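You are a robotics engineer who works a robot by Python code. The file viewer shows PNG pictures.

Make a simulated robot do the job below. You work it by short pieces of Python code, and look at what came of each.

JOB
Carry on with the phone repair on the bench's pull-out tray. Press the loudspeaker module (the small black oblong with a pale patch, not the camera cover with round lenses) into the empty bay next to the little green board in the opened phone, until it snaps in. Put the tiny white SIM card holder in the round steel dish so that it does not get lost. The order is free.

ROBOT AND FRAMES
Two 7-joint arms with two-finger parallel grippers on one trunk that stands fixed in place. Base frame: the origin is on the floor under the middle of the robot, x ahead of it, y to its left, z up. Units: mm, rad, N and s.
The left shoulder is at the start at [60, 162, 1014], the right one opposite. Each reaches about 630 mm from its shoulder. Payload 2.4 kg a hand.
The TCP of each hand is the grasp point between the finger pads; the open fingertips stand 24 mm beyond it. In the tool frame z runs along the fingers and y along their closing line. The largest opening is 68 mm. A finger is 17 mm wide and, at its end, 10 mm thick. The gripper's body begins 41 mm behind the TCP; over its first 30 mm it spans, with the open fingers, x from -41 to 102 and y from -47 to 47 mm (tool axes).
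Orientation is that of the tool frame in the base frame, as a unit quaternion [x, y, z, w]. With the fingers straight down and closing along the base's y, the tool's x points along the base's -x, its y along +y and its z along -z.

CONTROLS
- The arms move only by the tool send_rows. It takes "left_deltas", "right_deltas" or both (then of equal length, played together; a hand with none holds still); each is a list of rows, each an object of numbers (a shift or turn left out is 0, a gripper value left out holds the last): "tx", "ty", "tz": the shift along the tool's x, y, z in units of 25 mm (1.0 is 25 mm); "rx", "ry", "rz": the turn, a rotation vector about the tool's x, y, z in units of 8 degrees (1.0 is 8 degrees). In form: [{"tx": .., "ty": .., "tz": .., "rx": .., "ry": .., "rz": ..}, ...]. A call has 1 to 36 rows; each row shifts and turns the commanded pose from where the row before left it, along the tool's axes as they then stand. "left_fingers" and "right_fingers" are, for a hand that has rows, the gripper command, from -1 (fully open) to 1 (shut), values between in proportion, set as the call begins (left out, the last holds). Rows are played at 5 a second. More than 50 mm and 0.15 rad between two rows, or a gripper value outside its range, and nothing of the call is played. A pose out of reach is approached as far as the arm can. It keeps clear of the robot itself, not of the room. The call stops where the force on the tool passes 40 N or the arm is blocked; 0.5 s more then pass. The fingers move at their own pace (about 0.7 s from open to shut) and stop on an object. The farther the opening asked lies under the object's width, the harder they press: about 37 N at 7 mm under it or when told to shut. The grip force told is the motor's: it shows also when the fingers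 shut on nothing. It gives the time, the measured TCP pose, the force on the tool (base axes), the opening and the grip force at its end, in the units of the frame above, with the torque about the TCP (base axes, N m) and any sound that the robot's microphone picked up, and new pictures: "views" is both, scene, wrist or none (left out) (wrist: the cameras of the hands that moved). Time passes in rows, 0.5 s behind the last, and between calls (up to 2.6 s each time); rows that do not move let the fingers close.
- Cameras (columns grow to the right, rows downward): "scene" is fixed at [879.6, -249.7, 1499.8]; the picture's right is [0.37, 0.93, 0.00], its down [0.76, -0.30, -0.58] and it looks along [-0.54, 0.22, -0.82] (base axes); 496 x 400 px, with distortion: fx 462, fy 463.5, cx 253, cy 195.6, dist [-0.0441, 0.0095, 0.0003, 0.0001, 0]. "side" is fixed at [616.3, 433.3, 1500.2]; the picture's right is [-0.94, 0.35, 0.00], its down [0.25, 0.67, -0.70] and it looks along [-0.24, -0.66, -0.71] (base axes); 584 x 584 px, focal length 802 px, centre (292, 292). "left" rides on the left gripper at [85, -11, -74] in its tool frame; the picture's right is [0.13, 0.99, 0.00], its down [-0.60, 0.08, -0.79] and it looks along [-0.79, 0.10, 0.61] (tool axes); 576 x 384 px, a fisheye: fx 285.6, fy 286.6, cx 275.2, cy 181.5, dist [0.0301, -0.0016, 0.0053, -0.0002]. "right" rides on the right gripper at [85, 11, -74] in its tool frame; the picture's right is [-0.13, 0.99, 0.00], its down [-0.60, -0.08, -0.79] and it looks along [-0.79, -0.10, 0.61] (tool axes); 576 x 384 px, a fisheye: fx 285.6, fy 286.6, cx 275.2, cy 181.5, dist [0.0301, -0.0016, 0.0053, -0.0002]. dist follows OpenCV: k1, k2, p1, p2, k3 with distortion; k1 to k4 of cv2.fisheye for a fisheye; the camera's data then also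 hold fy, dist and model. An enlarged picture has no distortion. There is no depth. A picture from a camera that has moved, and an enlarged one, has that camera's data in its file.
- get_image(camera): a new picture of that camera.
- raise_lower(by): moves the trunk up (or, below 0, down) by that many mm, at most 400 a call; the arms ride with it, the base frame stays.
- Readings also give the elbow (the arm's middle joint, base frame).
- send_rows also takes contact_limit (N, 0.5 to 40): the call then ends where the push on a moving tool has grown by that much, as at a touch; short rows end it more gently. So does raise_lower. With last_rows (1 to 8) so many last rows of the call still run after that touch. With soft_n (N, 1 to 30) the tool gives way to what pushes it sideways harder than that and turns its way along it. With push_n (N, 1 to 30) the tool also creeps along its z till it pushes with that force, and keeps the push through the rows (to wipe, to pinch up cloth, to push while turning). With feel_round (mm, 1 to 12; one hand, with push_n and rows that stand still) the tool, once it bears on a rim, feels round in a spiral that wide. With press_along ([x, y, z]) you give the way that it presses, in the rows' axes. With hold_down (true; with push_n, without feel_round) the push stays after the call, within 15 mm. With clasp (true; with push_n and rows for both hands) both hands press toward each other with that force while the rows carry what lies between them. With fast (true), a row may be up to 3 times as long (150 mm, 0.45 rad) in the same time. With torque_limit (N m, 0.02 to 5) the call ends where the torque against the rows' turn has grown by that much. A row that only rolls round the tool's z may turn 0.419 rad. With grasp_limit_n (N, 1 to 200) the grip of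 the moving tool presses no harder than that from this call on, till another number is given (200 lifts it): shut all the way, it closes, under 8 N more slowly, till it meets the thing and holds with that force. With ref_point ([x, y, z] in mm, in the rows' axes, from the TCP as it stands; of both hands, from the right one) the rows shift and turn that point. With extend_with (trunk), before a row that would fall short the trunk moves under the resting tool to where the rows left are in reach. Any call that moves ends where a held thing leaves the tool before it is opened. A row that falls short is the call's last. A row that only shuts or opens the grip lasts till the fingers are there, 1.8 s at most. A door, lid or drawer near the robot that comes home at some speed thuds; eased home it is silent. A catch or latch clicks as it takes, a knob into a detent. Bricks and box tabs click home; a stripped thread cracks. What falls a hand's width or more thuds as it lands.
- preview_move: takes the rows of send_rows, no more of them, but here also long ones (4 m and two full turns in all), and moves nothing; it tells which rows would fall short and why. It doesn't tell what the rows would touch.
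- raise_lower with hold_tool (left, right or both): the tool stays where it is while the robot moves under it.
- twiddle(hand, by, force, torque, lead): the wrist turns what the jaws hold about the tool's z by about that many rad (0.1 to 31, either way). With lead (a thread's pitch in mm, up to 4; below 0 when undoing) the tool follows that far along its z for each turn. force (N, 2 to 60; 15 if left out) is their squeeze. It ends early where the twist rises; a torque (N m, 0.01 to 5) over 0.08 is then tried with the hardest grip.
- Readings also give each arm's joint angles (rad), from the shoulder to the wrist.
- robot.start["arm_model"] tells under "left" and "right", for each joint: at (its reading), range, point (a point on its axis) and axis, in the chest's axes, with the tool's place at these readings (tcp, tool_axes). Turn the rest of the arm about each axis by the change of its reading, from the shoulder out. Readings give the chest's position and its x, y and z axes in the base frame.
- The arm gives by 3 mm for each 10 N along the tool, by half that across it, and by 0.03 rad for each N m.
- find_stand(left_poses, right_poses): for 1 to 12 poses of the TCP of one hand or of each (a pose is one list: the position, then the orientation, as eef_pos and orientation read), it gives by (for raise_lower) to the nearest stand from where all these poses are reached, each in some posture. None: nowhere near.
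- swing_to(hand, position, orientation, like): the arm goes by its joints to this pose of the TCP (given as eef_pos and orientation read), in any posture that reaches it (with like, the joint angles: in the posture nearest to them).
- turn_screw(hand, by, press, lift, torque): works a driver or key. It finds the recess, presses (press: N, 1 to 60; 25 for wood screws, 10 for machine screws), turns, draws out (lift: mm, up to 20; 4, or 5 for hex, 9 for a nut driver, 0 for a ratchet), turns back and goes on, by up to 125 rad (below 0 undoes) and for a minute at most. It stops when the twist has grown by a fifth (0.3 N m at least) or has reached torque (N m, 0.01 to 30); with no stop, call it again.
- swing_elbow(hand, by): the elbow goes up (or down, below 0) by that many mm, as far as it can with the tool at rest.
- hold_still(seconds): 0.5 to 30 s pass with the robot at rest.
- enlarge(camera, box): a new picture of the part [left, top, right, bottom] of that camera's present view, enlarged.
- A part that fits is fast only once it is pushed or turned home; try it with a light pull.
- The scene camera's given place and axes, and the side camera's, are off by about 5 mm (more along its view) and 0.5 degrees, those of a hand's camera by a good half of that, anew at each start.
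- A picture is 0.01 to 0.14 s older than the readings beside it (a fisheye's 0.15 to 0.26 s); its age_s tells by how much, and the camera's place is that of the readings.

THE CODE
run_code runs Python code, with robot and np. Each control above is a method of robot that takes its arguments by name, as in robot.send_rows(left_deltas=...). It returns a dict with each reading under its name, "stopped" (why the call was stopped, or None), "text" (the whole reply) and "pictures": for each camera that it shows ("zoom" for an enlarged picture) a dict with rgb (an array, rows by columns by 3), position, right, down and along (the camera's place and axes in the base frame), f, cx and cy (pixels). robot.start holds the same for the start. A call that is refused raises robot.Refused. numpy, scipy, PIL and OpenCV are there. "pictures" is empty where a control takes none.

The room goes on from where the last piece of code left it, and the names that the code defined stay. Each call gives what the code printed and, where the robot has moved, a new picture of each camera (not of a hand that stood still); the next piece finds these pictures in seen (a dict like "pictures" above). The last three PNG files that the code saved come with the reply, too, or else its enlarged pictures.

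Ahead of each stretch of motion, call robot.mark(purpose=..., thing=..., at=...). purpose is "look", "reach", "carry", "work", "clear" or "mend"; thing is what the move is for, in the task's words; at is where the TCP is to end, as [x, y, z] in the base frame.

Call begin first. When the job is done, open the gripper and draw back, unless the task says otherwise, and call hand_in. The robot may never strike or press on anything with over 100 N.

Request:
begin()

```text
The code runs in /workdir/runs/start0.
time: 0.0
left_eef_pos: [326.4, 257.4, 978.5]
left_orientation: [-0.001, 1.0, -0.001, 0.0]
left_wrist_force: [-0.2, -0.3, -0.8]
left_ft_torque: [-0.03, 0.01, 0.02]
left_opening: 68.0
left_grip_force: 0.0
left_joint angles: [-0.108, 2.175, 0.464, 1.909, 2.159, -1.494, 0.543]
left_elbow: [121.9, 353.2, 1147.6]
right_eef_pos: [265.8, -264.7, 945.2]
right_orientation: [-0.001, 1.0, -0.001, -0.001]
right_wrist_force: [0.2, 0.3, -0.2]
right_ft_torque: [-0.01, -0.01, 0.01]
right_opening: 67.7
right_grip_force: 0.0
right_joint angles: [1.318, 1.426, -0.642, 2.246, 1.861, -2.005, 0.855]
right_elbow: [113.7, -395.6, 1009.7]
trunk travel left (down, up): [-230.0, 620.0]
chest position: [44.1, -1.2, 1016.4]
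chest axes: [[0.9862, 0.0, -0.1657], [0.0, 1.0, 0.0002], [0.1657, -0.0002, 0.9862]]
at 0 s; pictures: scene, right, left, side
```

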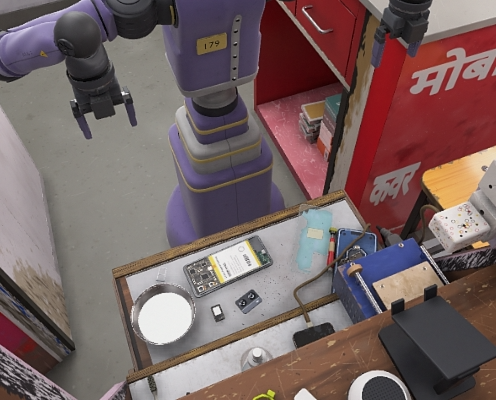

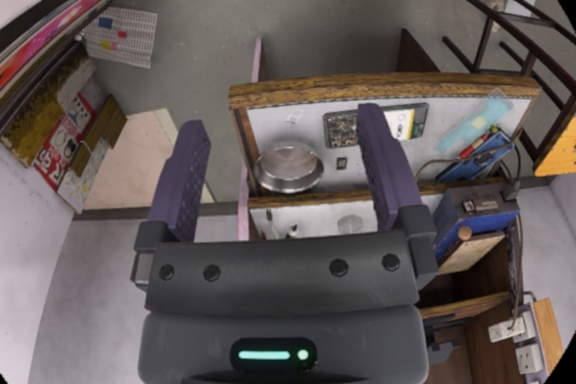

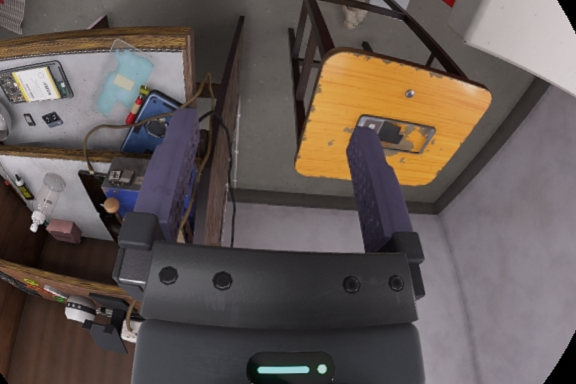

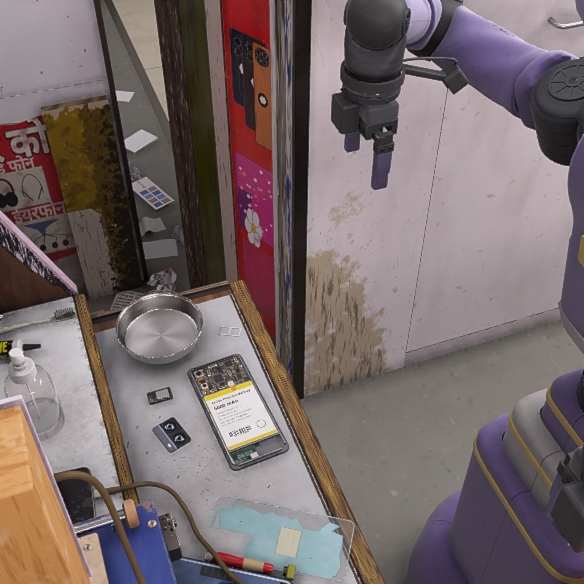

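```python
from PIL import Image
import json
S=robot.start
print(S.keys())
for k,v in S['pictures'].items():
    print(k,{a:(b if a!='rgb' else b.shape) for a,b in v.items()})
print(S['arm_model'])
z1=robot.enlarge(camera='side',box=[180,340,310,480])
z2=robot.enlarge(camera='side',box=[130,370,210,460])
z3=robot.enlarge(camera='side',box=[180,285,280,385])
print(z1['text'])
print({a:(b if a!='rgb' else b.shape) for a,b in z1['pictures']['zoom'].items()})
```

```text
dict_keys(['stopped', 'text', 'time', 'left_eef_pos', 'left_orientation', 'left_wrist_force', 'left_ft_torque', 'left_opening', 'left_grip_force', 'left_joint angles', 'left_elbow', 'right_eef_pos', 'right_orientation', 'right_wrist_force', 'right_ft_torque', 'right_opening', 'right_grip_force', 'right_joint angles', 'right_elbow', 'trunk travel left (down, up)', 'chest position', 'chest axes', 'pictures', 'arm_model'])
scene {'position': array([ 879.6, -249.7, 1499.8]), 'right': array([0.3731, 0.9278, 0.    ]), 'down': array([ 0.7577, -0.3047, -0.5771]), 'along': array([-0.5355,  0.2153, -0.8167]), 'f': 462.0, 'cx': 253.0, 'cy': 195.6, 'fy': 463.5, 'dist': array([-0.0441,  0.0095,  0.0003,  0.0001,  0.    ]), 'model': 'radial', 'age_s': 0.094, 'rgb': (400, 496, 3)}
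right {'position': array([ 182.1, -254.9, 1020.6]), 'right': array([ 0.1284,  0.9917, -0.002 ]), 'down': array([ 0.6052, -0.0767,  0.7924]), 'along': array([ 0.7857, -0.103 , -0.61  ]), 'f': 285.6, 'cx': 275.2, 'cy': 181.5, 'fy': 286.6, 'dist': array([ 0.0301, -0.0016,  0.0053, -0.0002]), 'model': 'fisheye', 'age_s': 0.166, 'rgb': (384, 576, 3)}
left {'position': array([ 241.9,  247.7, 1052.8]), 'right': array([-0.1315,  0.9913,  0.001 ]), 'down': array([0.6031, 0.0792, 0.7937]), 'along': array([ 0.7867,  0.105 , -0.6083]), 'f': 285.6, 'cx': 275.2, 'cy': 181.5, 'fy': 286.6, 'dist': array([ 0.0301, -0.0016,  0.0053, -0.0002]), 'model': 'fisheye', 'age_s': 0.245, 'rgb': (384, 576, 3)}
side {'position': array([ 616.3,  433.3, 1500.2]), 'right': array([-0.9377,  0.3475,  0.    ]), 'down': array([ 0.2476,  0.6679, -0.7018]), 'along': array([-0.2439, -0.6581, -0.7123]), 'f': 802.3, 'cx': 292.0, 'cy': 292.0, 'age_s': 0.071, 'rgb': (584, 584, 3)}
{'left': {'at': [-0.10804, 2.17538, 0.46408, 1.90922, 2.15897, -1.49487, 0.54192], 'range': [[-1.15192, 2.96706], [-0.40143, 2.56563], [-2.56563, 2.56563], [0.03491, 2.51327], [-2.86234, 2.86234], [-2.00713, 2.00713], [-3.00197, 3.00197]], 'point': [[15.8, 101.3, -0.2], [15.8, 162.5, -0.2], [20.0, 221.5, 40.3], [54.2, 352.6, 142.2], [124.2, 334.5, 163.5], [252.6, 257.4, 174.0], [261.9, 257.4, 119.8]], 'axis': [[0.0, -1.0, 0.0002], [0.9946, -0.0001, -0.1037], [-0.059, -0.8228, -0.5652], [0.3689, 0.5082, -0.7783], [-0.8554, 0.5131, -0.0704], [-0.5072, -0.8574, -0.0872], [-0.1697, 0.0001, 0.9855]], 'slides': [False, False, False, False, False, False, False], 'tcp': [280.8, 257.4, 10.5], 'tool_axes': [[-0.9855, -0.0014, -0.1697], [-0.0014, 1.0, -0.0004], [0.1697, -0.0001, -0.9855]]}, 'right': {'at': [1.31685, 1.42593, -0.64228, 2.24641, 1.86087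, -2.00469, 0.85556], 'range': [[-1.15192, 2.96706], [-0.40143, 2.56563], [-2.56563, 2.56563], [0.03491, 2.51327], [-2.86234, 2.86234], [-2.00713, 2.00713], [-3.00197, 3.00197]], 'point': [[15.8, -100.9, -0.2], [15.8, -162.0, -0.1], [25.8, -233.0, -2.7], [69.5, -396.4, 7.9], [121.4, -366.8, 53.7], [198.7, -263.7, 130.8], [208.0, -263.8, 76.6]], 'axis': [[0.0, -1.0, 0.0002], [-0.2472, -0.0002, -0.969], [0.1399, -0.9895, -0.0355], [-0.6196, -0.1154, 0.7763], [0.5152, 0.6864, 0.5133], [0.7446, -0.655, 0.1285], [0.1685, -0.0018, -0.9857]], 'slides': [False, False, False, False, False, False, False], 'tcp': [226.7, -264.0, -32.8], 'tool_axes': [[-0.9857, -0.001, -0.1685], [-0.0007, 1.0, -0.0019], [0.1685, -0.0018, -0.9857]]}}
4.17 times; it has an f, cx and cy of its own
{'position': array([ 616.3,  433.3, 1500.2]), 'right': array([-0.9377,  0.3475,  0.    ]), 'down': array([ 0.2476,  0.6679, -0.7018]), 'along': array([-0.2439, -0.6581, -0.7123]), 'f': 3346.6, 'cx': 488.1, 'cy': -200.2, 'age_s': 0.071, 'rgb': (584, 584, 3)}
at 0 s; pictures: 002_zoom.png, 003_zoom.png, 004_zoom.png
```

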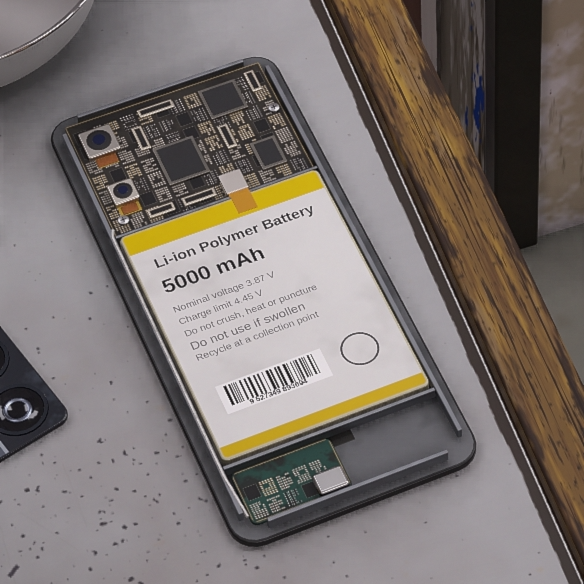

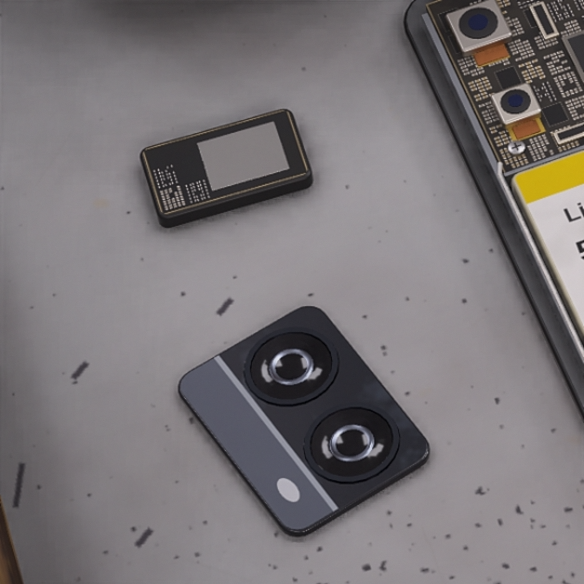

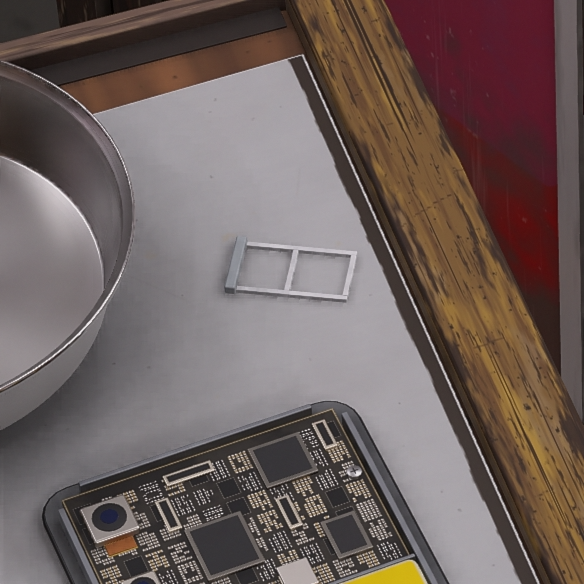

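```python
z4=robot.enlarge(camera='scene',box=[175,225,285,305])
z5=robot.enlarge(camera='scene',box=[195,280,275,340])
z6=robot.enlarge(camera='scene',box=[120,255,210,350])
for z in (z4,z5,z6):
    print({a:(b if a!='rgb' else b.shape) for a,b in z['pictures']['zoom'].items()})
```

```text
{'position': array([ 879.6, -249.7, 1499.8]), 'right': array([0.3731, 0.9278, 0.    ]), 'down': array([ 0.7577, -0.3047, -0.5771]), 'along': array([-0.5355,  0.2153, -0.8167]), 'f': 2076.1, 'cx': 351.5, 'cy': -114.8, 'age_s': 0.094, 'rgb': (394, 496, 3)}
{'position': array([ 879.6, -249.7, 1499.8]), 'right': array([0.3731, 0.9278, 0.    ]), 'down': array([ 0.7577, -0.3047, -0.5771]), 'along': array([-0.5355,  0.2153, -0.8167]), 'f': 2851.2, 'cx': 359.7, 'cy': -509.1, 'age_s': 0.094, 'rgb': (394, 496, 3)}
{'position': array([ 879.6, -249.7, 1499.8]), 'right': array([0.3731, 0.9278, 0.    ]), 'down': array([ 0.7577, -0.3047, -0.5771]), 'along': array([-0.5355,  0.2153, -0.8167]), 'f': 1898.9, 'cx': 611.9, 'cy': -243.6, 'age_s': 0.094, 'rgb': (394, 496, 3)}
at 0 s; pictures: 005_zoom.png, 006_zoom.png, 007_zoom.png
```

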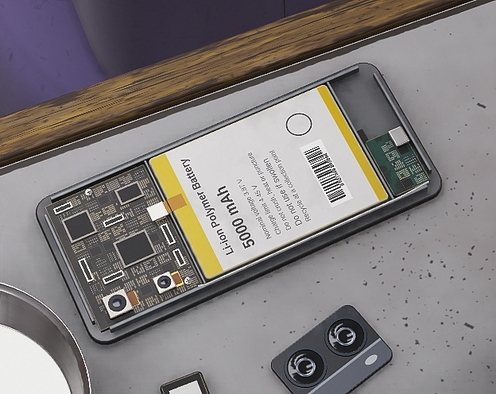

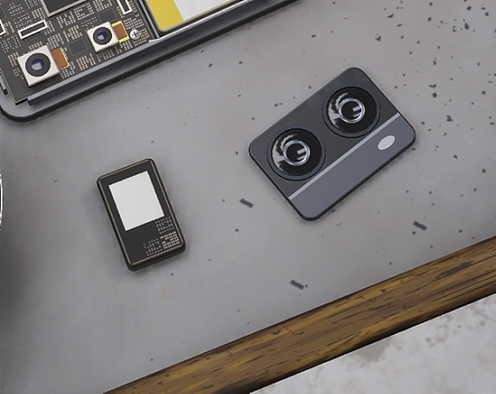

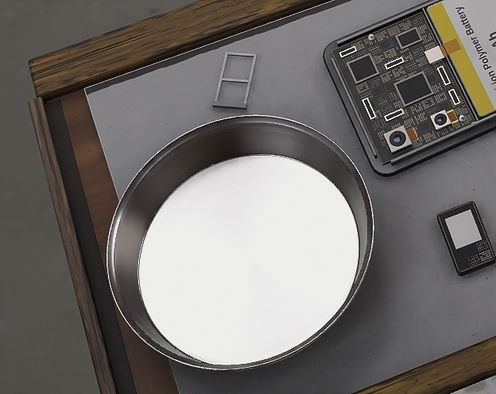

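```python
z7=robot.enlarge(camera='right',box=[270,90,370,180])
z8=robot.enlarge(camera='left',box=[0,50,100,140])
z9=robot.enlarge(camera='side',box=[220,420,300,480])
for z in (z7,z8,z9):
    print({a:(b if a!='rgb' else b.shape) for a,b in z['pictures']['zoom'].items()})
```

```text
{'position': array([ 182.1, -254.9, 1020.6]), 'right': array([ 0.1284,  0.9917, -0.002 ]), 'down': array([ 0.6052, -0.0767,  0.7924]), 'along': array([ 0.7857, -0.103 , -0.61  ]), 'f': 1542.2, 'cx': 28.7, 'cy': 555.2, 'age_s': 0.166, 'rgb': (576, 576, 3)}
{'position': array([ 241.9,  247.7, 1052.8]), 'right': array([-0.1315,  0.9913,  0.001 ]), 'down': array([0.6031, 0.0792, 0.7937]), 'along': array([ 0.7867,  0.105 , -0.6083]), 'f': 716.2, 'cx': 1076.6, 'cy': 603.2, 'age_s': 0.245, 'rgb': (576, 576, 3)}
{'position': array([ 616.3,  433.3, 1500.2]), 'right': array([-0.9377,  0.3475,  0.    ]), 'down': array([ 0.2476,  0.6679, -0.7018]), 'along': array([-0.2439, -0.6581, -0.7123]), 'f': 5856.5, 'cx': 525.6, 'cy': -861.4, 'age_s': 0.071, 'rgb': (584, 584, 3)}
at 0 s; pictures: 008_zoom.png, 009_zoom.png, 010_zoom.png
```

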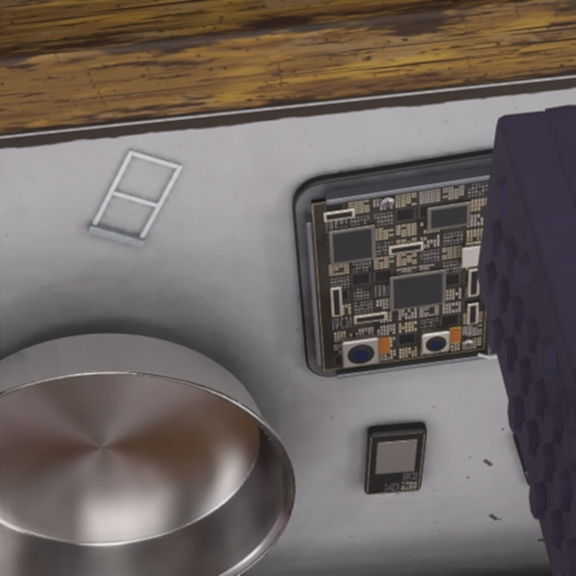

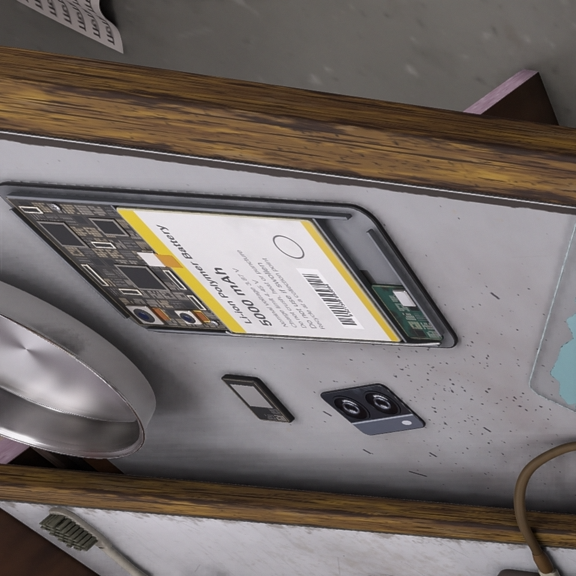

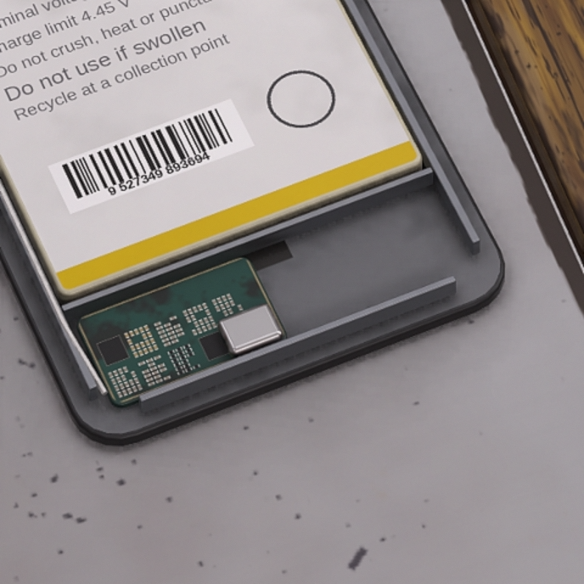

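```python
from scipy.spatial.transform import Rotation as Rot
from scipy.optimize import least_squares
import cv2
def P(z): return z['pictures']['zoom']
def ray(p,u,v):
    fy=p.get('fy',p['f'])
    x=(u-p['cx'])/p['f']; y=(v-p['cy'])/fy
    if p.get('model')=='fisheye':
        K=np.array([[p['f'],0,p['cx']],[0,fy,p['cy']],[0,0,1]])
        x,y=cv2.fisheye.undistortPoints(np.array([[[u,v]]],float),K,np.array(p['dist'],float))[0,0]
    elif p.get('model')=='radial':
        K=np.array([[p['f'],0,p['cx']],[0,fy,p['cy']],[0,0,1]])
        x,y=cv2.undistortPoints(np.array([[[u,v]]],float),K,np.array(p['dist'],float))[0,0]
    d=x*np.array(p['right'])+y*np.array(p['down'])+np.array(p['along'])
    return np.array(p['position'],float),d/np.linalg.norm(d)
def tri(obs):
    A=np.zeros((3,3));b=np.zeros(3);rs=[]
    for p,u,v in obs:
        o,d=ray(p,u,v);M=np.eye(3)-np.outer(d,d);A+=M;b+=M@o;rs.append((o,d))
    X=np.linalg.solve(A,b)
    return X,[round(float(np.linalg.norm(np.cross(X-o,d))),2) for o,d in rs]
def onz(p,u,v,z):
    o,d=ray(p,u,v);return o+d*(z-o[2])/d[2]
def proj(p,X):
    d=np.array(X)-np.array(p['position'])
    x,y,z=d@np.array(p['right']),d@np.array(p['down']),d@np.array(p['along'])
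    return np.array([p['cx']+p['f']*x/z,p['cy']+p.get('fy',p['f'])*y/z])
np.set_printoptions(precision=2,suppress=True)
F={
'circle':[(P(z9),300.5,98.5),(P(z4),298,124.5),(P(z8),287.5,246.5)],
'lens':[(P(z1),99,140),(P(z4),117,302),(P(z7),361,353),(P(z8),146,316)],
'patch':[(P(z2),243,155.5),(P(z5),136.75,200.75),(P(z7),396.5,456),(P(z8),251,396)],
'sim':[(P(z3),291.5,270.5),(P(z6),235,81),(P(z7),135.5,199)],
'flash':[(P(z2),288,489.5),(P(z5),386,142.5),(P(z8),406.5,423)],
}
for k,o in F.items():
    print(k,tri(o), tri(o[:2]))
```

```text
circle (array([ 460.49, -108.59,  702.03]), [5.47, 5.01, 1.81]) (array([ 458.64, -108.99,  697.66]), [4.88, 4.88])
lens (array([ 509.52, -205.49,  703.78]), [4.83, 6.54, 4.47, 2.28]) (array([ 508.67, -208.81,  698.36]), [5.02, 5.02])
patch (array([ 559.99, -192.25,  701.19]), [4.68, 6.65, 4.7, 2.8]) (array([ 559.7 , -195.26,  695.93]), [5.07, 5.07])
sim (array([ 450.73, -265.84,  695.03]), [6.41, 6.48, 4.13]) (array([ 449.02, -270.03,  690.47]), [5.72, 5.72])
flash (array([ 571.41, -119.34,  698.53]), [5.52, 4.71, 1.86]) (array([ 569.91, -120.01,  693.82]), [4.72, 4.72])
at 0 s; pictures: none, as the robot has not moved
```

```python
zb_side=robot.enlarge(camera='side',box=[245,430,295,470])
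zb_scene=robot.enlarge(camera='scene',box=[240,230,280,270])
zb_left=robot.enlarge(camera='left',box=[40,55,80,105])
qd=[0,1,0,0]
poses=[[563,-192,720]+qd,[563,-192,780]+qd,[455,-80,725]+qd,[450,-266,718]+qd,[540,-270,725]+qd,[540,-270,790]+qd]
r=robot.find_stand(right_poses=poses);print(r)
```

```text
{'stopped': None, 'text': 'by: None', 'by': None, 'pictures': {}}
at 0 s; pictures: scene, side, 011_zoom.png, 012_zoom.png, 013_zoom.png
```

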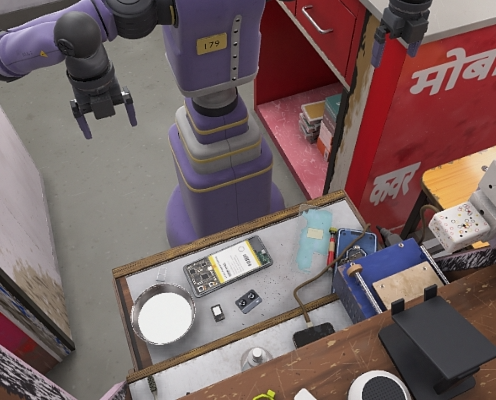

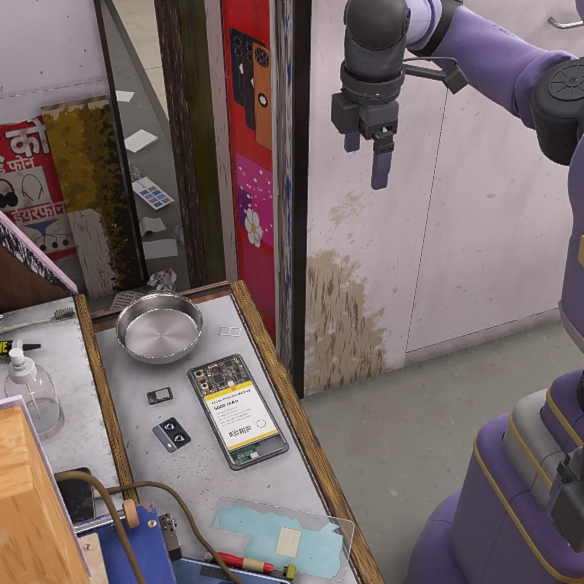

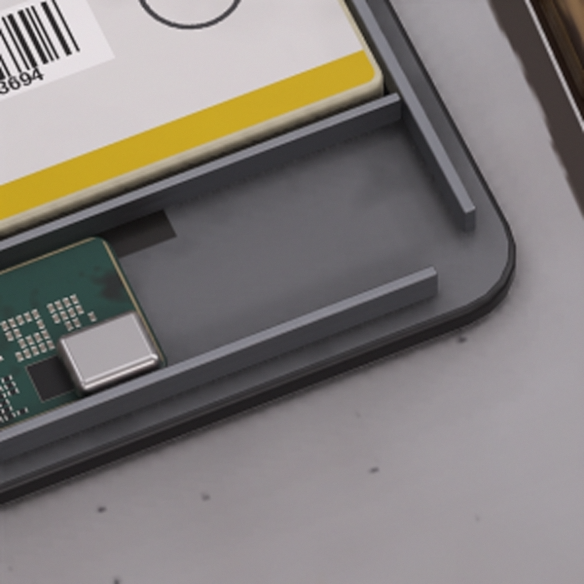

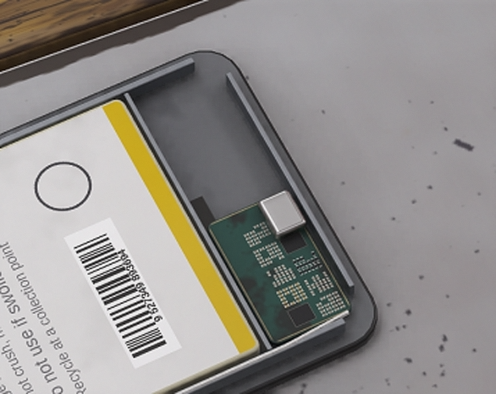

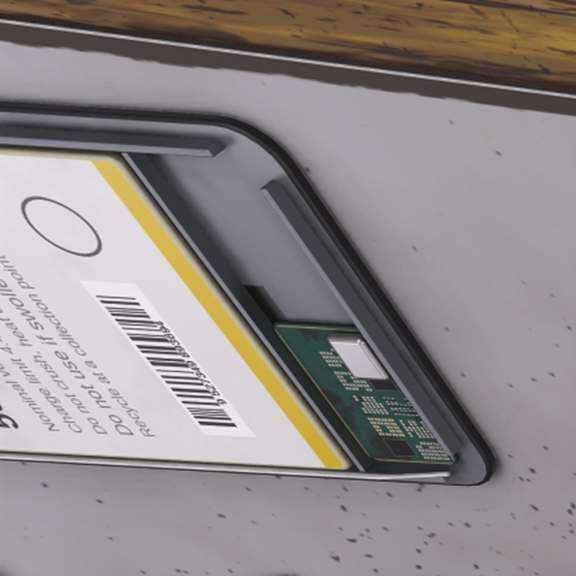

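```python
Rd=Rot.from_quat([0,1,0,0])
def ori(yaw=0,pitch=0):
    # yaw about base z (deg); pitch>0: fingers lean forward (tool z toward +x)
    return Rot.from_euler('z',yaw,degrees=True)*Rot.from_euler('y',-pitch,degrees=True)*Rd
print(ori(0,20).as_matrix())
for p in poses:
    out=[]
    for pit in (0,10,20,30):
        r=robot.find_stand(right_poses=[p[:3]+list(ori(0,pit).as_quat())]);out.append(r['by'])
    print(p[:3],out)
```

```text
[[-0.94  0.    0.34]
 [ 0.    1.    0.  ]
 [-0.34  0.   -0.94]]
[563, -192, 720] [None, -200.0, -200.0, -200.0]
[563, -192, 780] [None, None, -200.0, -200.0]
[455, -80, 725] [-200.0, -100.0, 0.0, 0.0]
[450, -266, 718] [-200.0, -100.0, -100.0, 0.0]
[540, -270, 725] [None, -200.0, -200.0, -200.0]
[540, -270, 790] [None, None, -100.0, -200.0]
at 0 s; pictures: scene, side
```

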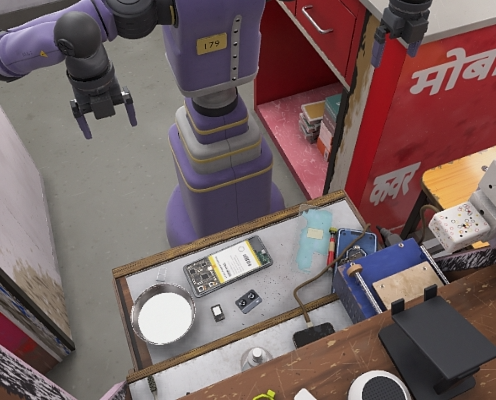

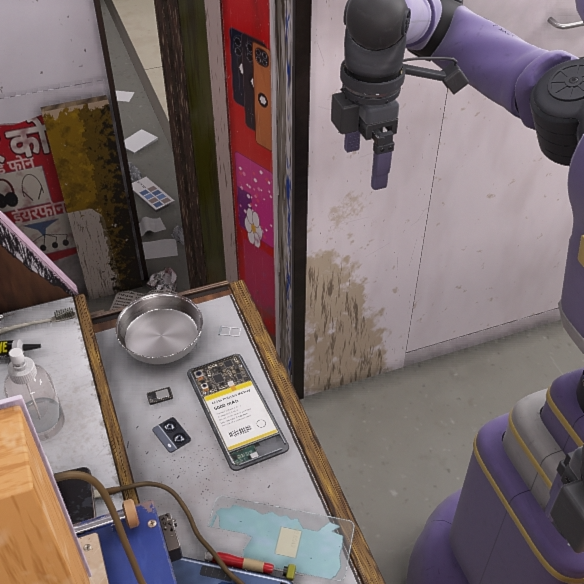

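```python
for pit in (0,3,6,9):
    out=[]
    for x in (520,530,540,550,560,570):
        r=robot.find_stand(right_poses=[[x,-192,722]+list(ori(0,pit).as_quat())]);out.append(r['by'])
    print(pit,out)
print(r['text'])
```

```text
0 [-200.0, -200.0, None, None, None, None]
3 [-200.0, -200.0, -200.0, None, None, None]
6 [-200.0, -200.0, -200.0, -200.0, None, None]
9 [-200.0, -200.0, -200.0, -200.0, -200.0, None]
by: None
at 0 s; pictures: scene, side
```

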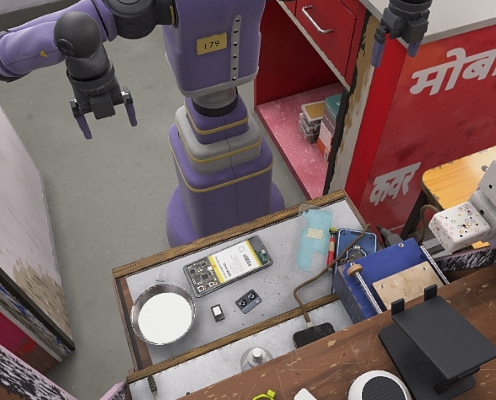

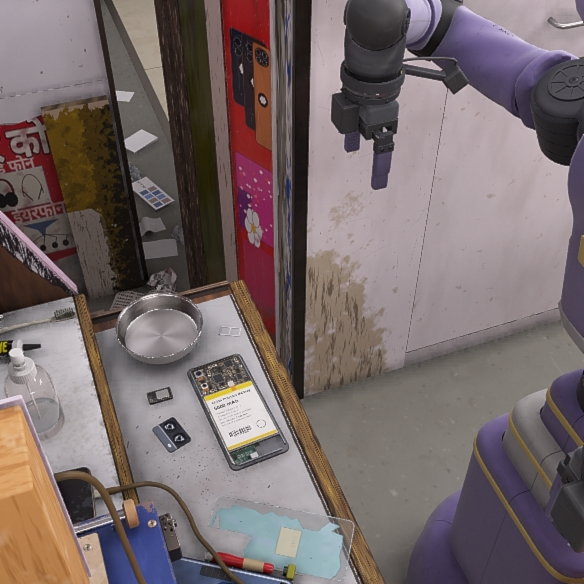

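```python
sc=S['pictures']['scene'];sd=S['pictures']['side'];lf=S['pictures']['left'];rt=S['pictures']['right']
for uv in [(255,110),(308,197)]:
    print(uv,onz(sc,*uv,0),onz(sc,*uv,80))
for uv in [(362,5),(420,42),(495,25)]:
    print(uv,[onz(sc,*uv,z) for z in (800,900,1000)])
print('stool',[onz(sc,424,177,z) for z in (400,500,600)],[onz(lf,328,52,z) for z in (400,500,600)])
print('tray corner',tri([(sc,343,191),(lf,192,27),(rt,540,88)]))
print('tray corner R',tri([(sc,112,270),(sd,242,281),(rt,230,87)]))
Image.fromarray(sc['rgb']).resize((1240,1000),Image.LANCZOS).save('sc.png')
Image.fromarray(lf['rgb']).resize((1152,768),Image.LANCZOS).save('lf.png')
Image.fromarray(rt['rgb']).resize((1152,768),Image.LANCZOS).save('rt.png')
```

```text
(255, 110) [-544.38  332.7     0.  ] [-468.42  301.64   80.  ]
(308, 197) [-16.08 345.68   0.  ] [ 31.7  313.92  80.  ]
(362, 5) [array([-43.77, 433.01, 800.  ]), array([ 88.18, 335.46, 900.  ]), array([ 220.12,  237.9 , 1000.  ])]
(420, 42) [array([146.56, 486.95, 800.  ]), array([251.31, 381.68, 900.  ]), array([ 356.06,  276.42, 1000.  ])]
(495, 25) [array([156.48, 710.37, 800.  ]), array([259.82, 573.18, 900.  ]), array([ 363.15,  435.99, 1000.  ])]
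stool [array([287.4 , 544.69, 400.  ]), array([341.25, 472.46, 500.  ]), array([395.09, 400.23, 600.  ])] [array([547.94, 420.97, 400.  ]), array([501.06, 394.43, 500.  ]), array([454.17, 367.89, 600.  ])]
tray corner (array([403.01, 156.54, 687.86]), [6.89, 6.17, 8.02])
tray corner R (array([ 400.13, -355.06,  683.58]), [5.36, 8.91, 8.78])
at 0 s; pictures: sc.png, lf.png, rt.png
```

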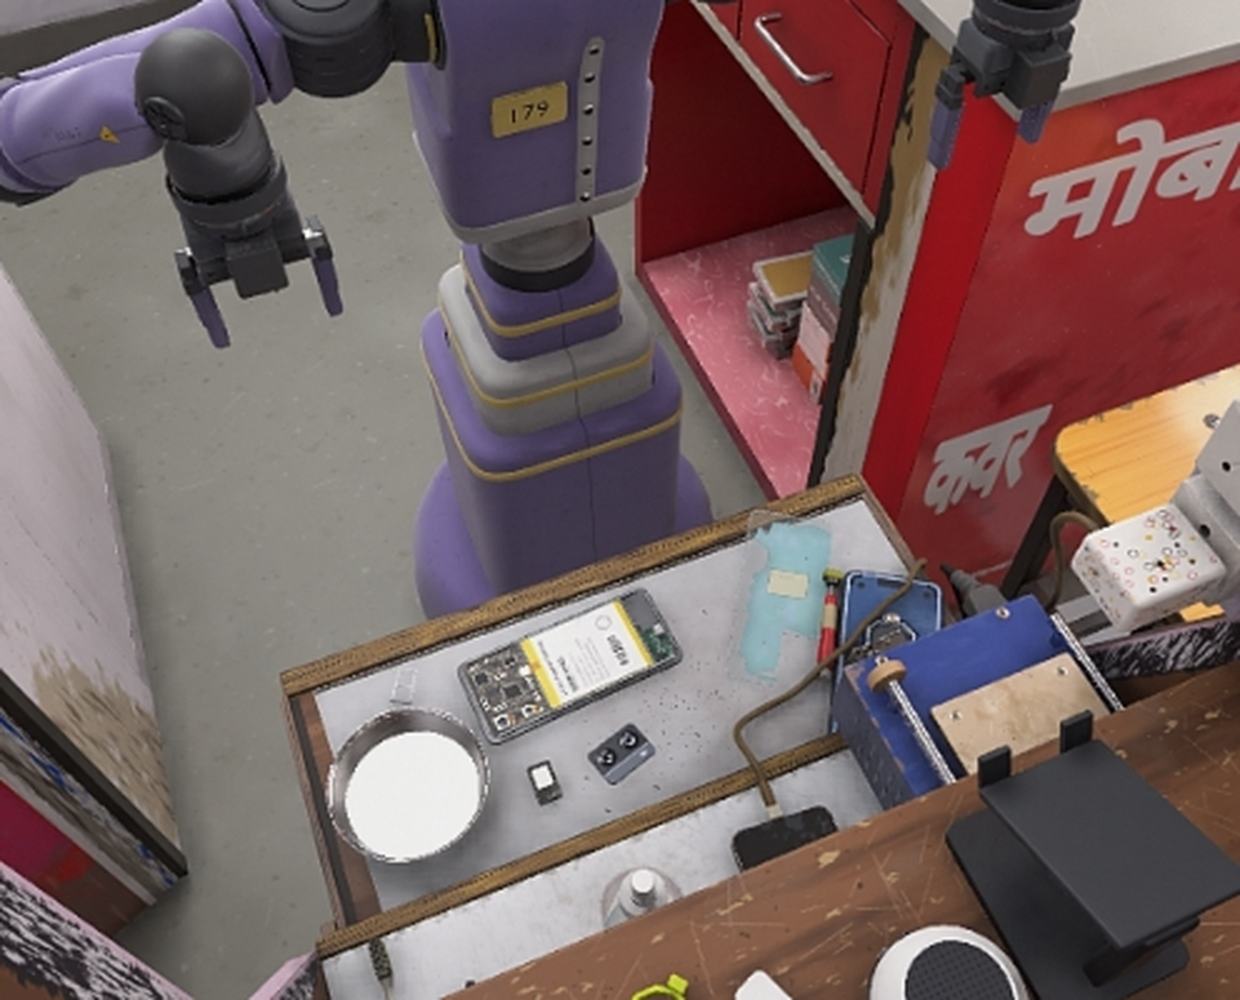

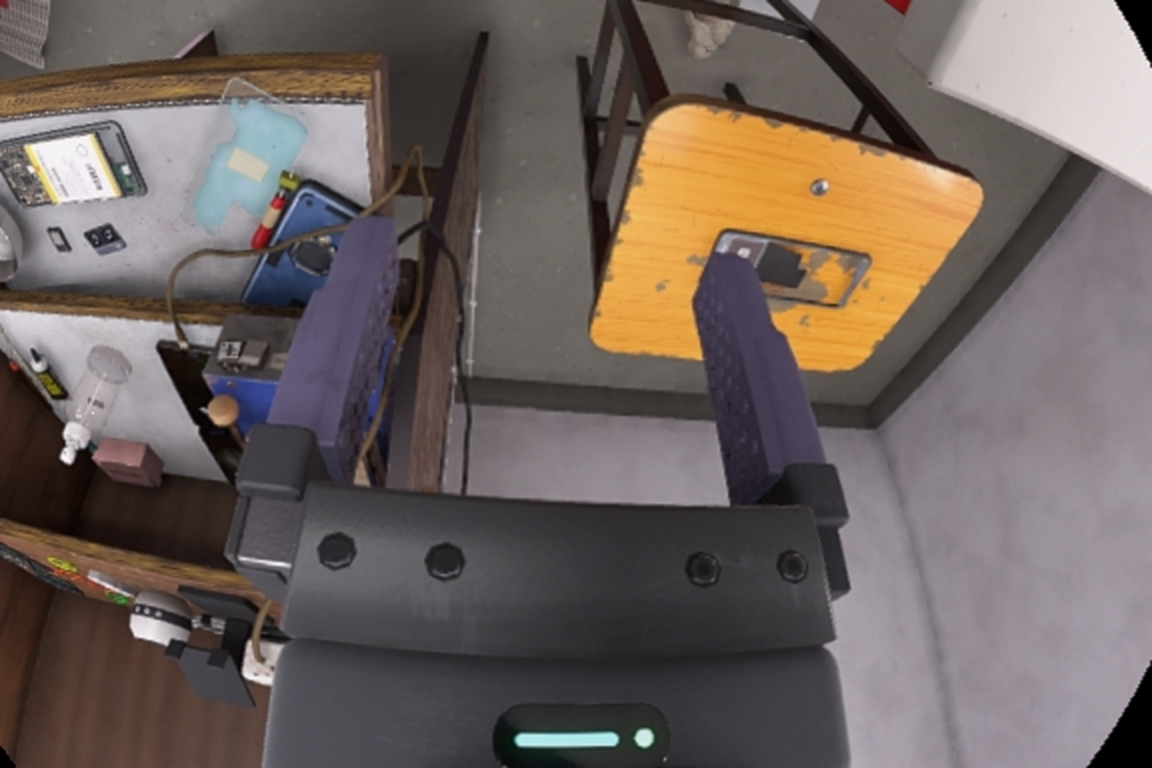

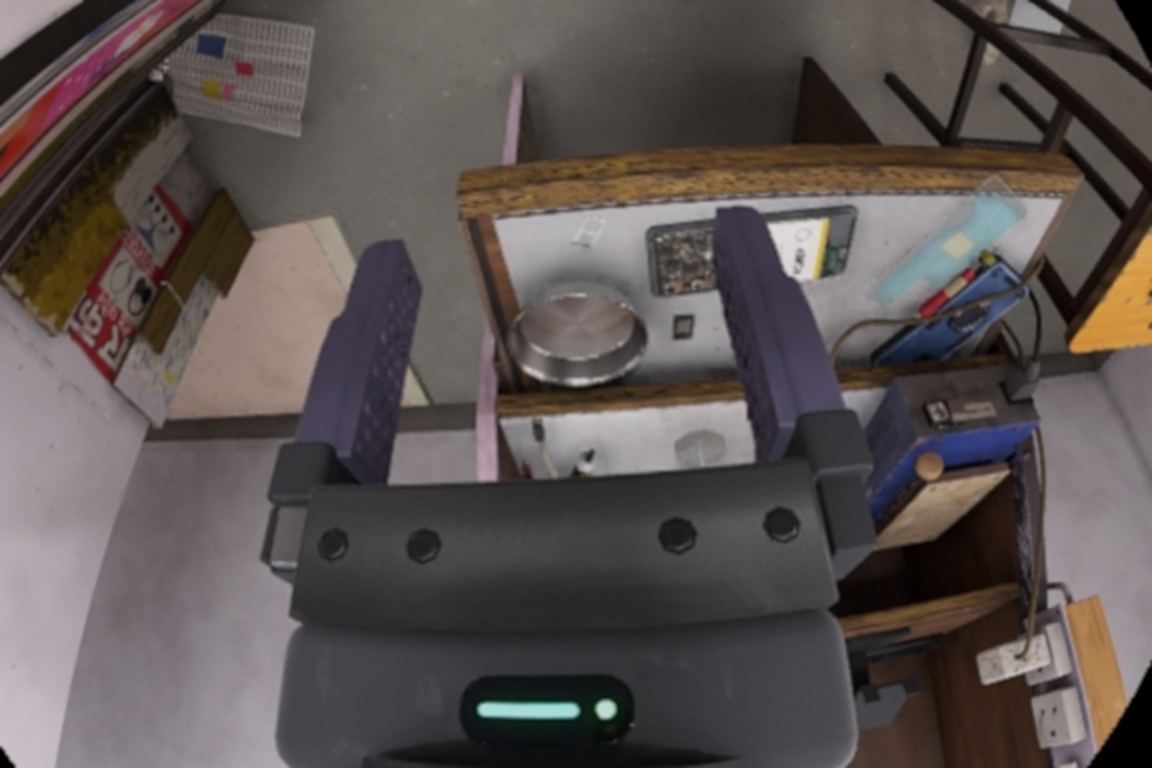

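```python
for z in (850,875,900,925):
    print(z,'left cam corner',onz(lf,465,42,z),onz(lf,575,96,z),onz(lf,487,1,z),'scene edge',onz(sc,430,36,z),onz(sc,495,18,z),onz(sc,366,1,z))
# bench front edge right corner, bottle top
print('bench corner',tri([(sc,128,375),(sd,88,294),(rt,250,203)]))
print('bottle',tri([(sc,257,353),(sd,17,352),(lf,34,229)]))
za=robot.enlarge(camera='scene',box=[340,0,496,110])
```

```text
850 left cam corner [297.99 412.47 850.  ] [298.96 604.39 850.  ] [258.42 413.83 850.  ] scene edge [188.37 469.07 850.  ] [185.13 660.75 850.  ] [ 10.56 402.37 850.  ]
875 left cam corner [291.08 392.16 875.  ] [291.92 560.42 875.  ] [256.39 393.35 875.  ] scene edge [214.96 441.42 875.  ] [211.84 625.72 875.  ] [ 43.99 377.28 875.  ]
900 left cam corner [284.16 371.85 900.  ] [284.89 516.45 900.  ] [254.35 372.87 900.  ] scene edge [241.56 413.76 900.  ] [238.56 590.69 900.  ] [ 77.43 352.2  900.  ]
925 left cam corner [277.25 351.54 925.  ] [277.86 472.48 925.  ] [252.31 352.39 925.  ] scene edge [268.15 386.11 925.  ] [265.28 555.66 925.  ] [110.86 327.11 925.  ]
bench corner (array([ 618.82, -364.64,  728.62]), [7.91, 9.08, 5.1])
bottle (array([ 702.33, -174.06,  860.83]), [4.55, 5.78, 2.08])
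at 0 s; pictures: 066_zoom.png
```

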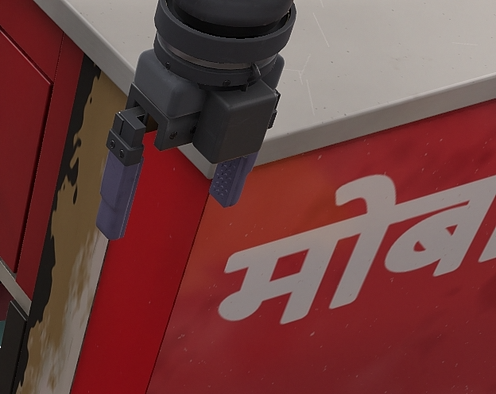

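```python
def quad(p,pts,z):
    X=np.array([onz(p,u,v,z) for u,v in pts])
    e=np.roll(X,-1,0)-X
    print(' c',X.mean(0),'len',np.linalg.norm(e,axis=1),'ang',np.degrees(np.arctan2(e[:,1],e[:,0])))
    return X
print('SIM')
quad(P(z7),[(131,151),(182,164.5),(143,245),(90,231)],697)
quad(P(z3),[(357,251),(347,300),(225,291),(237,238)],697)
quad(P(z6),[(227,53),(255.5,55),(246,110),(213,107)],697)
print('speaker')
quad(P(z2),[(138,149),(291,107),(314,177),(160,220)],701)
quad(P(z5),[(95,178),(152,157),(187,245),(129,269)],701)
quad(P(z7),[(368,431),(427,427),(421,491),(364,495)],701)
print('dish rim')
for p,pts in ((P(z6),[(240,114),(107,255),(376,222),(225,370),(150,160),(330,145),(345,305),(140,335)]),(sd,[(116,325),(160,292),(203,324),(160,358)])):
  for z in (715,720,725):
    X=np.array([onz(p,u,v,z) for u,v in pts])[:,:2]
    s=least_squares(lambda c:np.linalg.norm(X-c[:2],axis=1)-c[2],[540,-270,60]);print(z,s.x)
print('bay')
for n,uv in dict(ribR=(397,96),ribL=(0,244),wallEnd=(468,210),wallUp=(358,0),botR=(434,270),botL=(0,434),brd1=(104,238),brd2=(165,362)).items():
    print(n,onz(P(zb_side),*uv,703))
```

```text
SIM
 c [ 449.26 -261.52  697.  ] len [14.08 28.39 15.4  28.17] ang [  65.04  -24.8  -115.89  152.51]
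 c [ 445.01 -268.52  697.  ] len [15.12 28.16 16.43 28.2 ] ang [  63.54  -25.92 -116.36  151.43]
 c [ 458.67 -267.88  697.  ] len [13.44 27.76 15.35 27.46] ang [  63.71  -24.68 -117.46  151.36]
speaker
 c [ 558.94 -193.62  701.  ] len [30.02 17.91 29.9  17.95] ang [179.39  89.87  -0.53 -89.75]
 c [ 570.42 -194.12  701.  ] len [17.66 29.   17.91 29.6 ] ang [  89.58    0.9   -88.48 -179.58]
 c [ 560.47 -188.35  701.  ] len [17.84 30.79 18.11 30.95] ang [  88.6     0.66  -90.87 -179.85]
dish rim
715 [ 540.01 -285.02   56.52]
720 [ 542.17 -284.79   56.16]
725 [ 544.34 -284.57   55.8 ]
715 [ 532.05 -297.74   58.33]
720 [ 532.59 -293.09   57.96]
725 [ 533.12 -288.43   57.59]
bay
ribR [439.75 -87.63 703.  ]
ribL [483.14 -84.74 703.  ]
wallEnd [437.67 -72.2  703.  ]
wallUp [ 439.53 -100.12  703.  ]
botR [443.3  -66.69 703.  ]
botL [489.99 -63.64 703.  ]
brd1 [473.12 -81.78 703.  ]
brd2 [472.04 -65.85 703.  ]
at 0 s; pictures: none, as the robot has not moved
```

```python
from scipy.spatial.transform import Slerp
last=S
def pose(r=None):
    r=r or last
    return np.array(r['right_eef_pos'],float),Rot.from_quat(r['right_orientation'])
def rows_from(poses,p0,R0):
    rows=[]
    for p,R in poses:
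        d=R0.inv().apply(np.array(p)-p0)/25; w=np.degrees((R0.inv()*R).as_rotvec())/8
        rows.append(dict(tx=float(d[0]),ty=float(d[1]),tz=float(d[2]),rx=float(w[0]),ry=float(w[1]),rz=float(w[2])))
        p0,R0=np.array(p,float),R
    return rows
def path(p0,R0,ctrl,R1,step=30,rstep=6,nmin=2,rspan=(0,1)):
    # Bezier through control points, eased
    from scipy.special import comb
    C=np.array([p0]+list(ctrl),float);k=len(C)-1
    t=np.linspace(0,1,400)
    B=sum(comb(k,i)*(t**i*(1-t)**(k-i))[:,None]*C[i] for i in range(k+1))
    s=np.r_[0,np.cumsum(np.linalg.norm(np.diff(B,axis=0),axis=1))]
    ang=np.degrees((R0.inv()*R1).magnitude())
    n=int(max(nmin,np.ceil(1.5*s[-1]/step),np.ceil(1.5*ang/rstep/(rspan[1]-rspan[0]))))
    u=np.arange(1,n+1)/n; e=3*u**2-2*u**3
    sl=Slerp([0,1],Rot.concatenate([R0,R1]))
    return [(np.array([np.interp(a*s[-1],s,B[:,j]) for j in range(3)]),sl(np.clip((a-rspan[0])/(rspan[1]-rspan[0]),0,1))) for a in e]
def fing(mm): return float(np.clip(1-mm/34,-1,1))
def show(r):
    for k in ('stopped','time','right_eef_pos','right_orientation','right_wrist_force','right_ft_torque','right_opening','right_grip_force','right_joint angles','right_elbow','left_eef_pos','left_elbow','chest position','chest axes','trunk travel left (down, up)'):
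        if k in r: print(k,r[k])
    for k in r:
        if 'sound' in k or 'heard' in k: print(k,r[k])
p0,R0=pose()
rowsA=rows_from(path(p0,R0,[[448,-263,945]],ori(-26,0),step=38),p0,R0)
print(len(rowsA),robot.preview_move(right_deltas=rowsA)['text'])
```

```text
8 every row is in reach
at 0 s; pictures: scene, side
```

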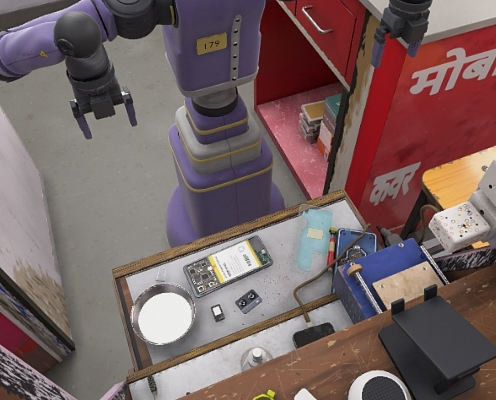

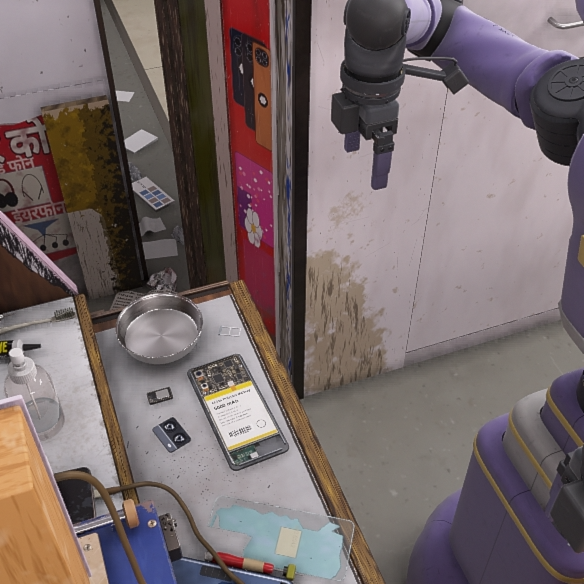

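```python
robot.mark(purpose='reach',thing='SIM card holder',at=[448,-263,945])
last=robot.send_rows(right_deltas=rowsA,right_fingers=fing(30))
show(last);print(last['text'])
V={}
V['A']=dict(r=last,full=robot.get_image(camera='right')['pictures']['right'])
```

```text
stopped None
time 2.9
right_eef_pos [447.1, -262.5, 945.3]
right_orientation [0.224, 0.975, -0.001, -0.001]
right_wrist_force [0.2, -0.7, 0.2]
right_ft_torque [0.01, 0.01, -0.01]
right_opening 29.9
right_grip_force 0.1
right_joint angles [1.881, 0.827, -1.386, 1.218, 1.562, -1.878, 0.852]
right_elbow [237.6, -320.2, 1045.3]
left_eef_pos [326.4, 257.3, 978.2]
left_elbow [118.4, 353.4, 1147.9]
chest position [45.0, -0.1, 1017.9]
chest axes [[0.9861, 0.0, -0.1663], [0.0, 1.0, -0.0001], [0.1663, 0.0001, 0.9861]]
trunk travel left (down, up) [-230.0, 620.0]
time: 2.9
left_eef_pos: [326.4, 257.3, 978.2]
left_orientation: [-0.001, 1.0, -0.001, -0.001]
left_wrist_force: [-0.5, 0.1, -0.6]
left_ft_torque: [-0.01, 0.02, 0.01]
left_opening: 68.0
left_grip_force: 0.1
left_joint angles: [-0.105, 2.173, 0.463, 1.916, 2.157, -1.494, 0.546]
left_elbow: [118.4, 353.4, 1147.9]
right_eef_pos: [447.1, -262.5, 945.3]
right_orientation: [0.224, 0.975, -0.001, -0.001]
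right_wrist_force: [0.2, -0.7, 0.2]
right_ft_torque: [0.01, 0.01, -0.01]
right_opening: 29.9
right_grip_force: 0.1
right_joint angles: [1.881, 0.827, -1.386, 1.218, 1.562, -1.878, 0.852]
right_elbow: [237.6, -320.2, 1045.3]
right joints allow a turn about the tool's z of: [2.094, -3.84]
trunk travel left (down, up): [-230.0, 620.0]
chest position: [45.0, -0.1, 1017.9]
chest axes: [[0.9861, 0.0, -0.1663], [0.0, 1.0, -0.0001], [0.1663, 0.0001, 0.9861]]
at 3 s; pictures: scene, right, side
```

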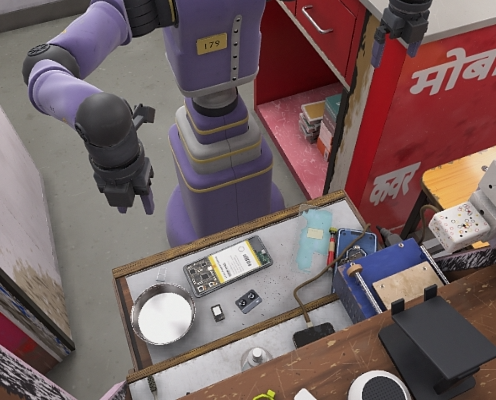

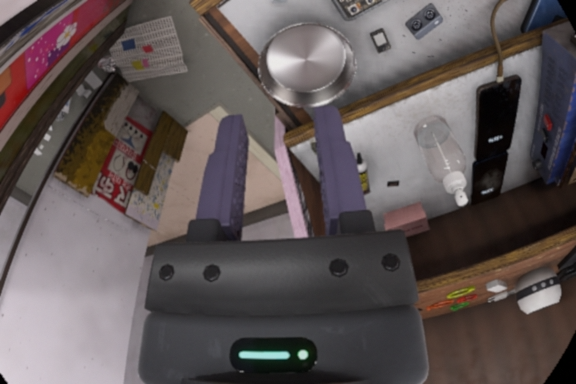

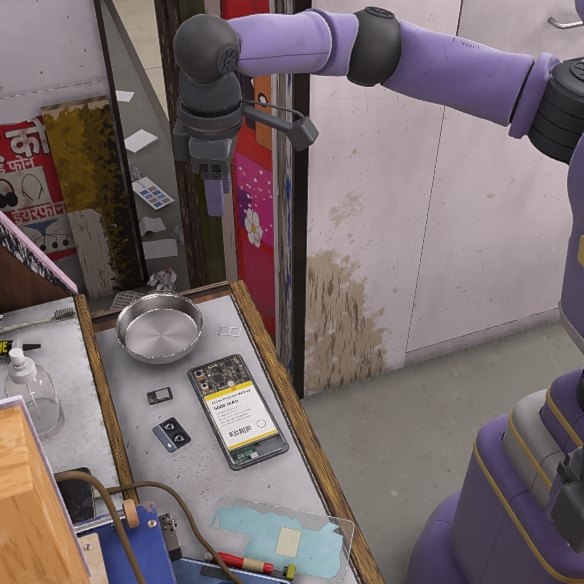

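```python
V['A']['z1']=P(robot.enlarge(camera='right',box=[330,0,450,80]))
V['A']['side']=P(robot.enlarge(camera='side',box=[165,130,262,227]))
V['A']['scene']=P(robot.enlarge(camera='scene',box=[90,155,172,221]))
robot.mark(purpose='reach',thing='SIM card holder',at=[448,-263,795])
last=robot.raise_lower(by=-150,hold_tool='left')
print(last['text'])
```

```text
time: 5.6
left_eef_pos: [327.3, 257.6, 980.9]
left_orientation: [0.0, 1.0, -0.001, 0.0]
left_wrist_force: [-0.5, 0.5, 0.5]
left_ft_torque: [0.0, 0.02, -0.03]
left_opening: 68.0
left_grip_force: 0.1
left_joint angles: [0.183, 2.374, 0.653, 1.459, 2.396, -1.981, 0.4]
left_elbow: [135.0, 318.5, 1041.7]
right_eef_pos: [445.5, -262.7, 796.8]
right_orientation: [0.224, 0.975, -0.001, -0.001]
right_wrist_force: [0.0, -0.2, 0.5]
right_ft_torque: [-0.01, -0.01, 0.0]
right_opening: 29.9
right_grip_force: 0.0
right_joint angles: [1.854, 0.925, -1.105, 1.466, 1.503, -2.014, 0.974]
right_elbow: [254.7, -340.1, 872.8]
trunk travel left (down, up): [-80.0, 770.0]
chest position: [78.1, 0.1, 866.7]
chest axes: [[0.9537, 0.0, -0.3009], [0.0, 1.0, 0.0001], [0.3009, -0.0001, 0.9537]]
at 6 s; pictures: scene, right, side, 072_zoom.png, 073_zoom.png, 074_zoom.png
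```

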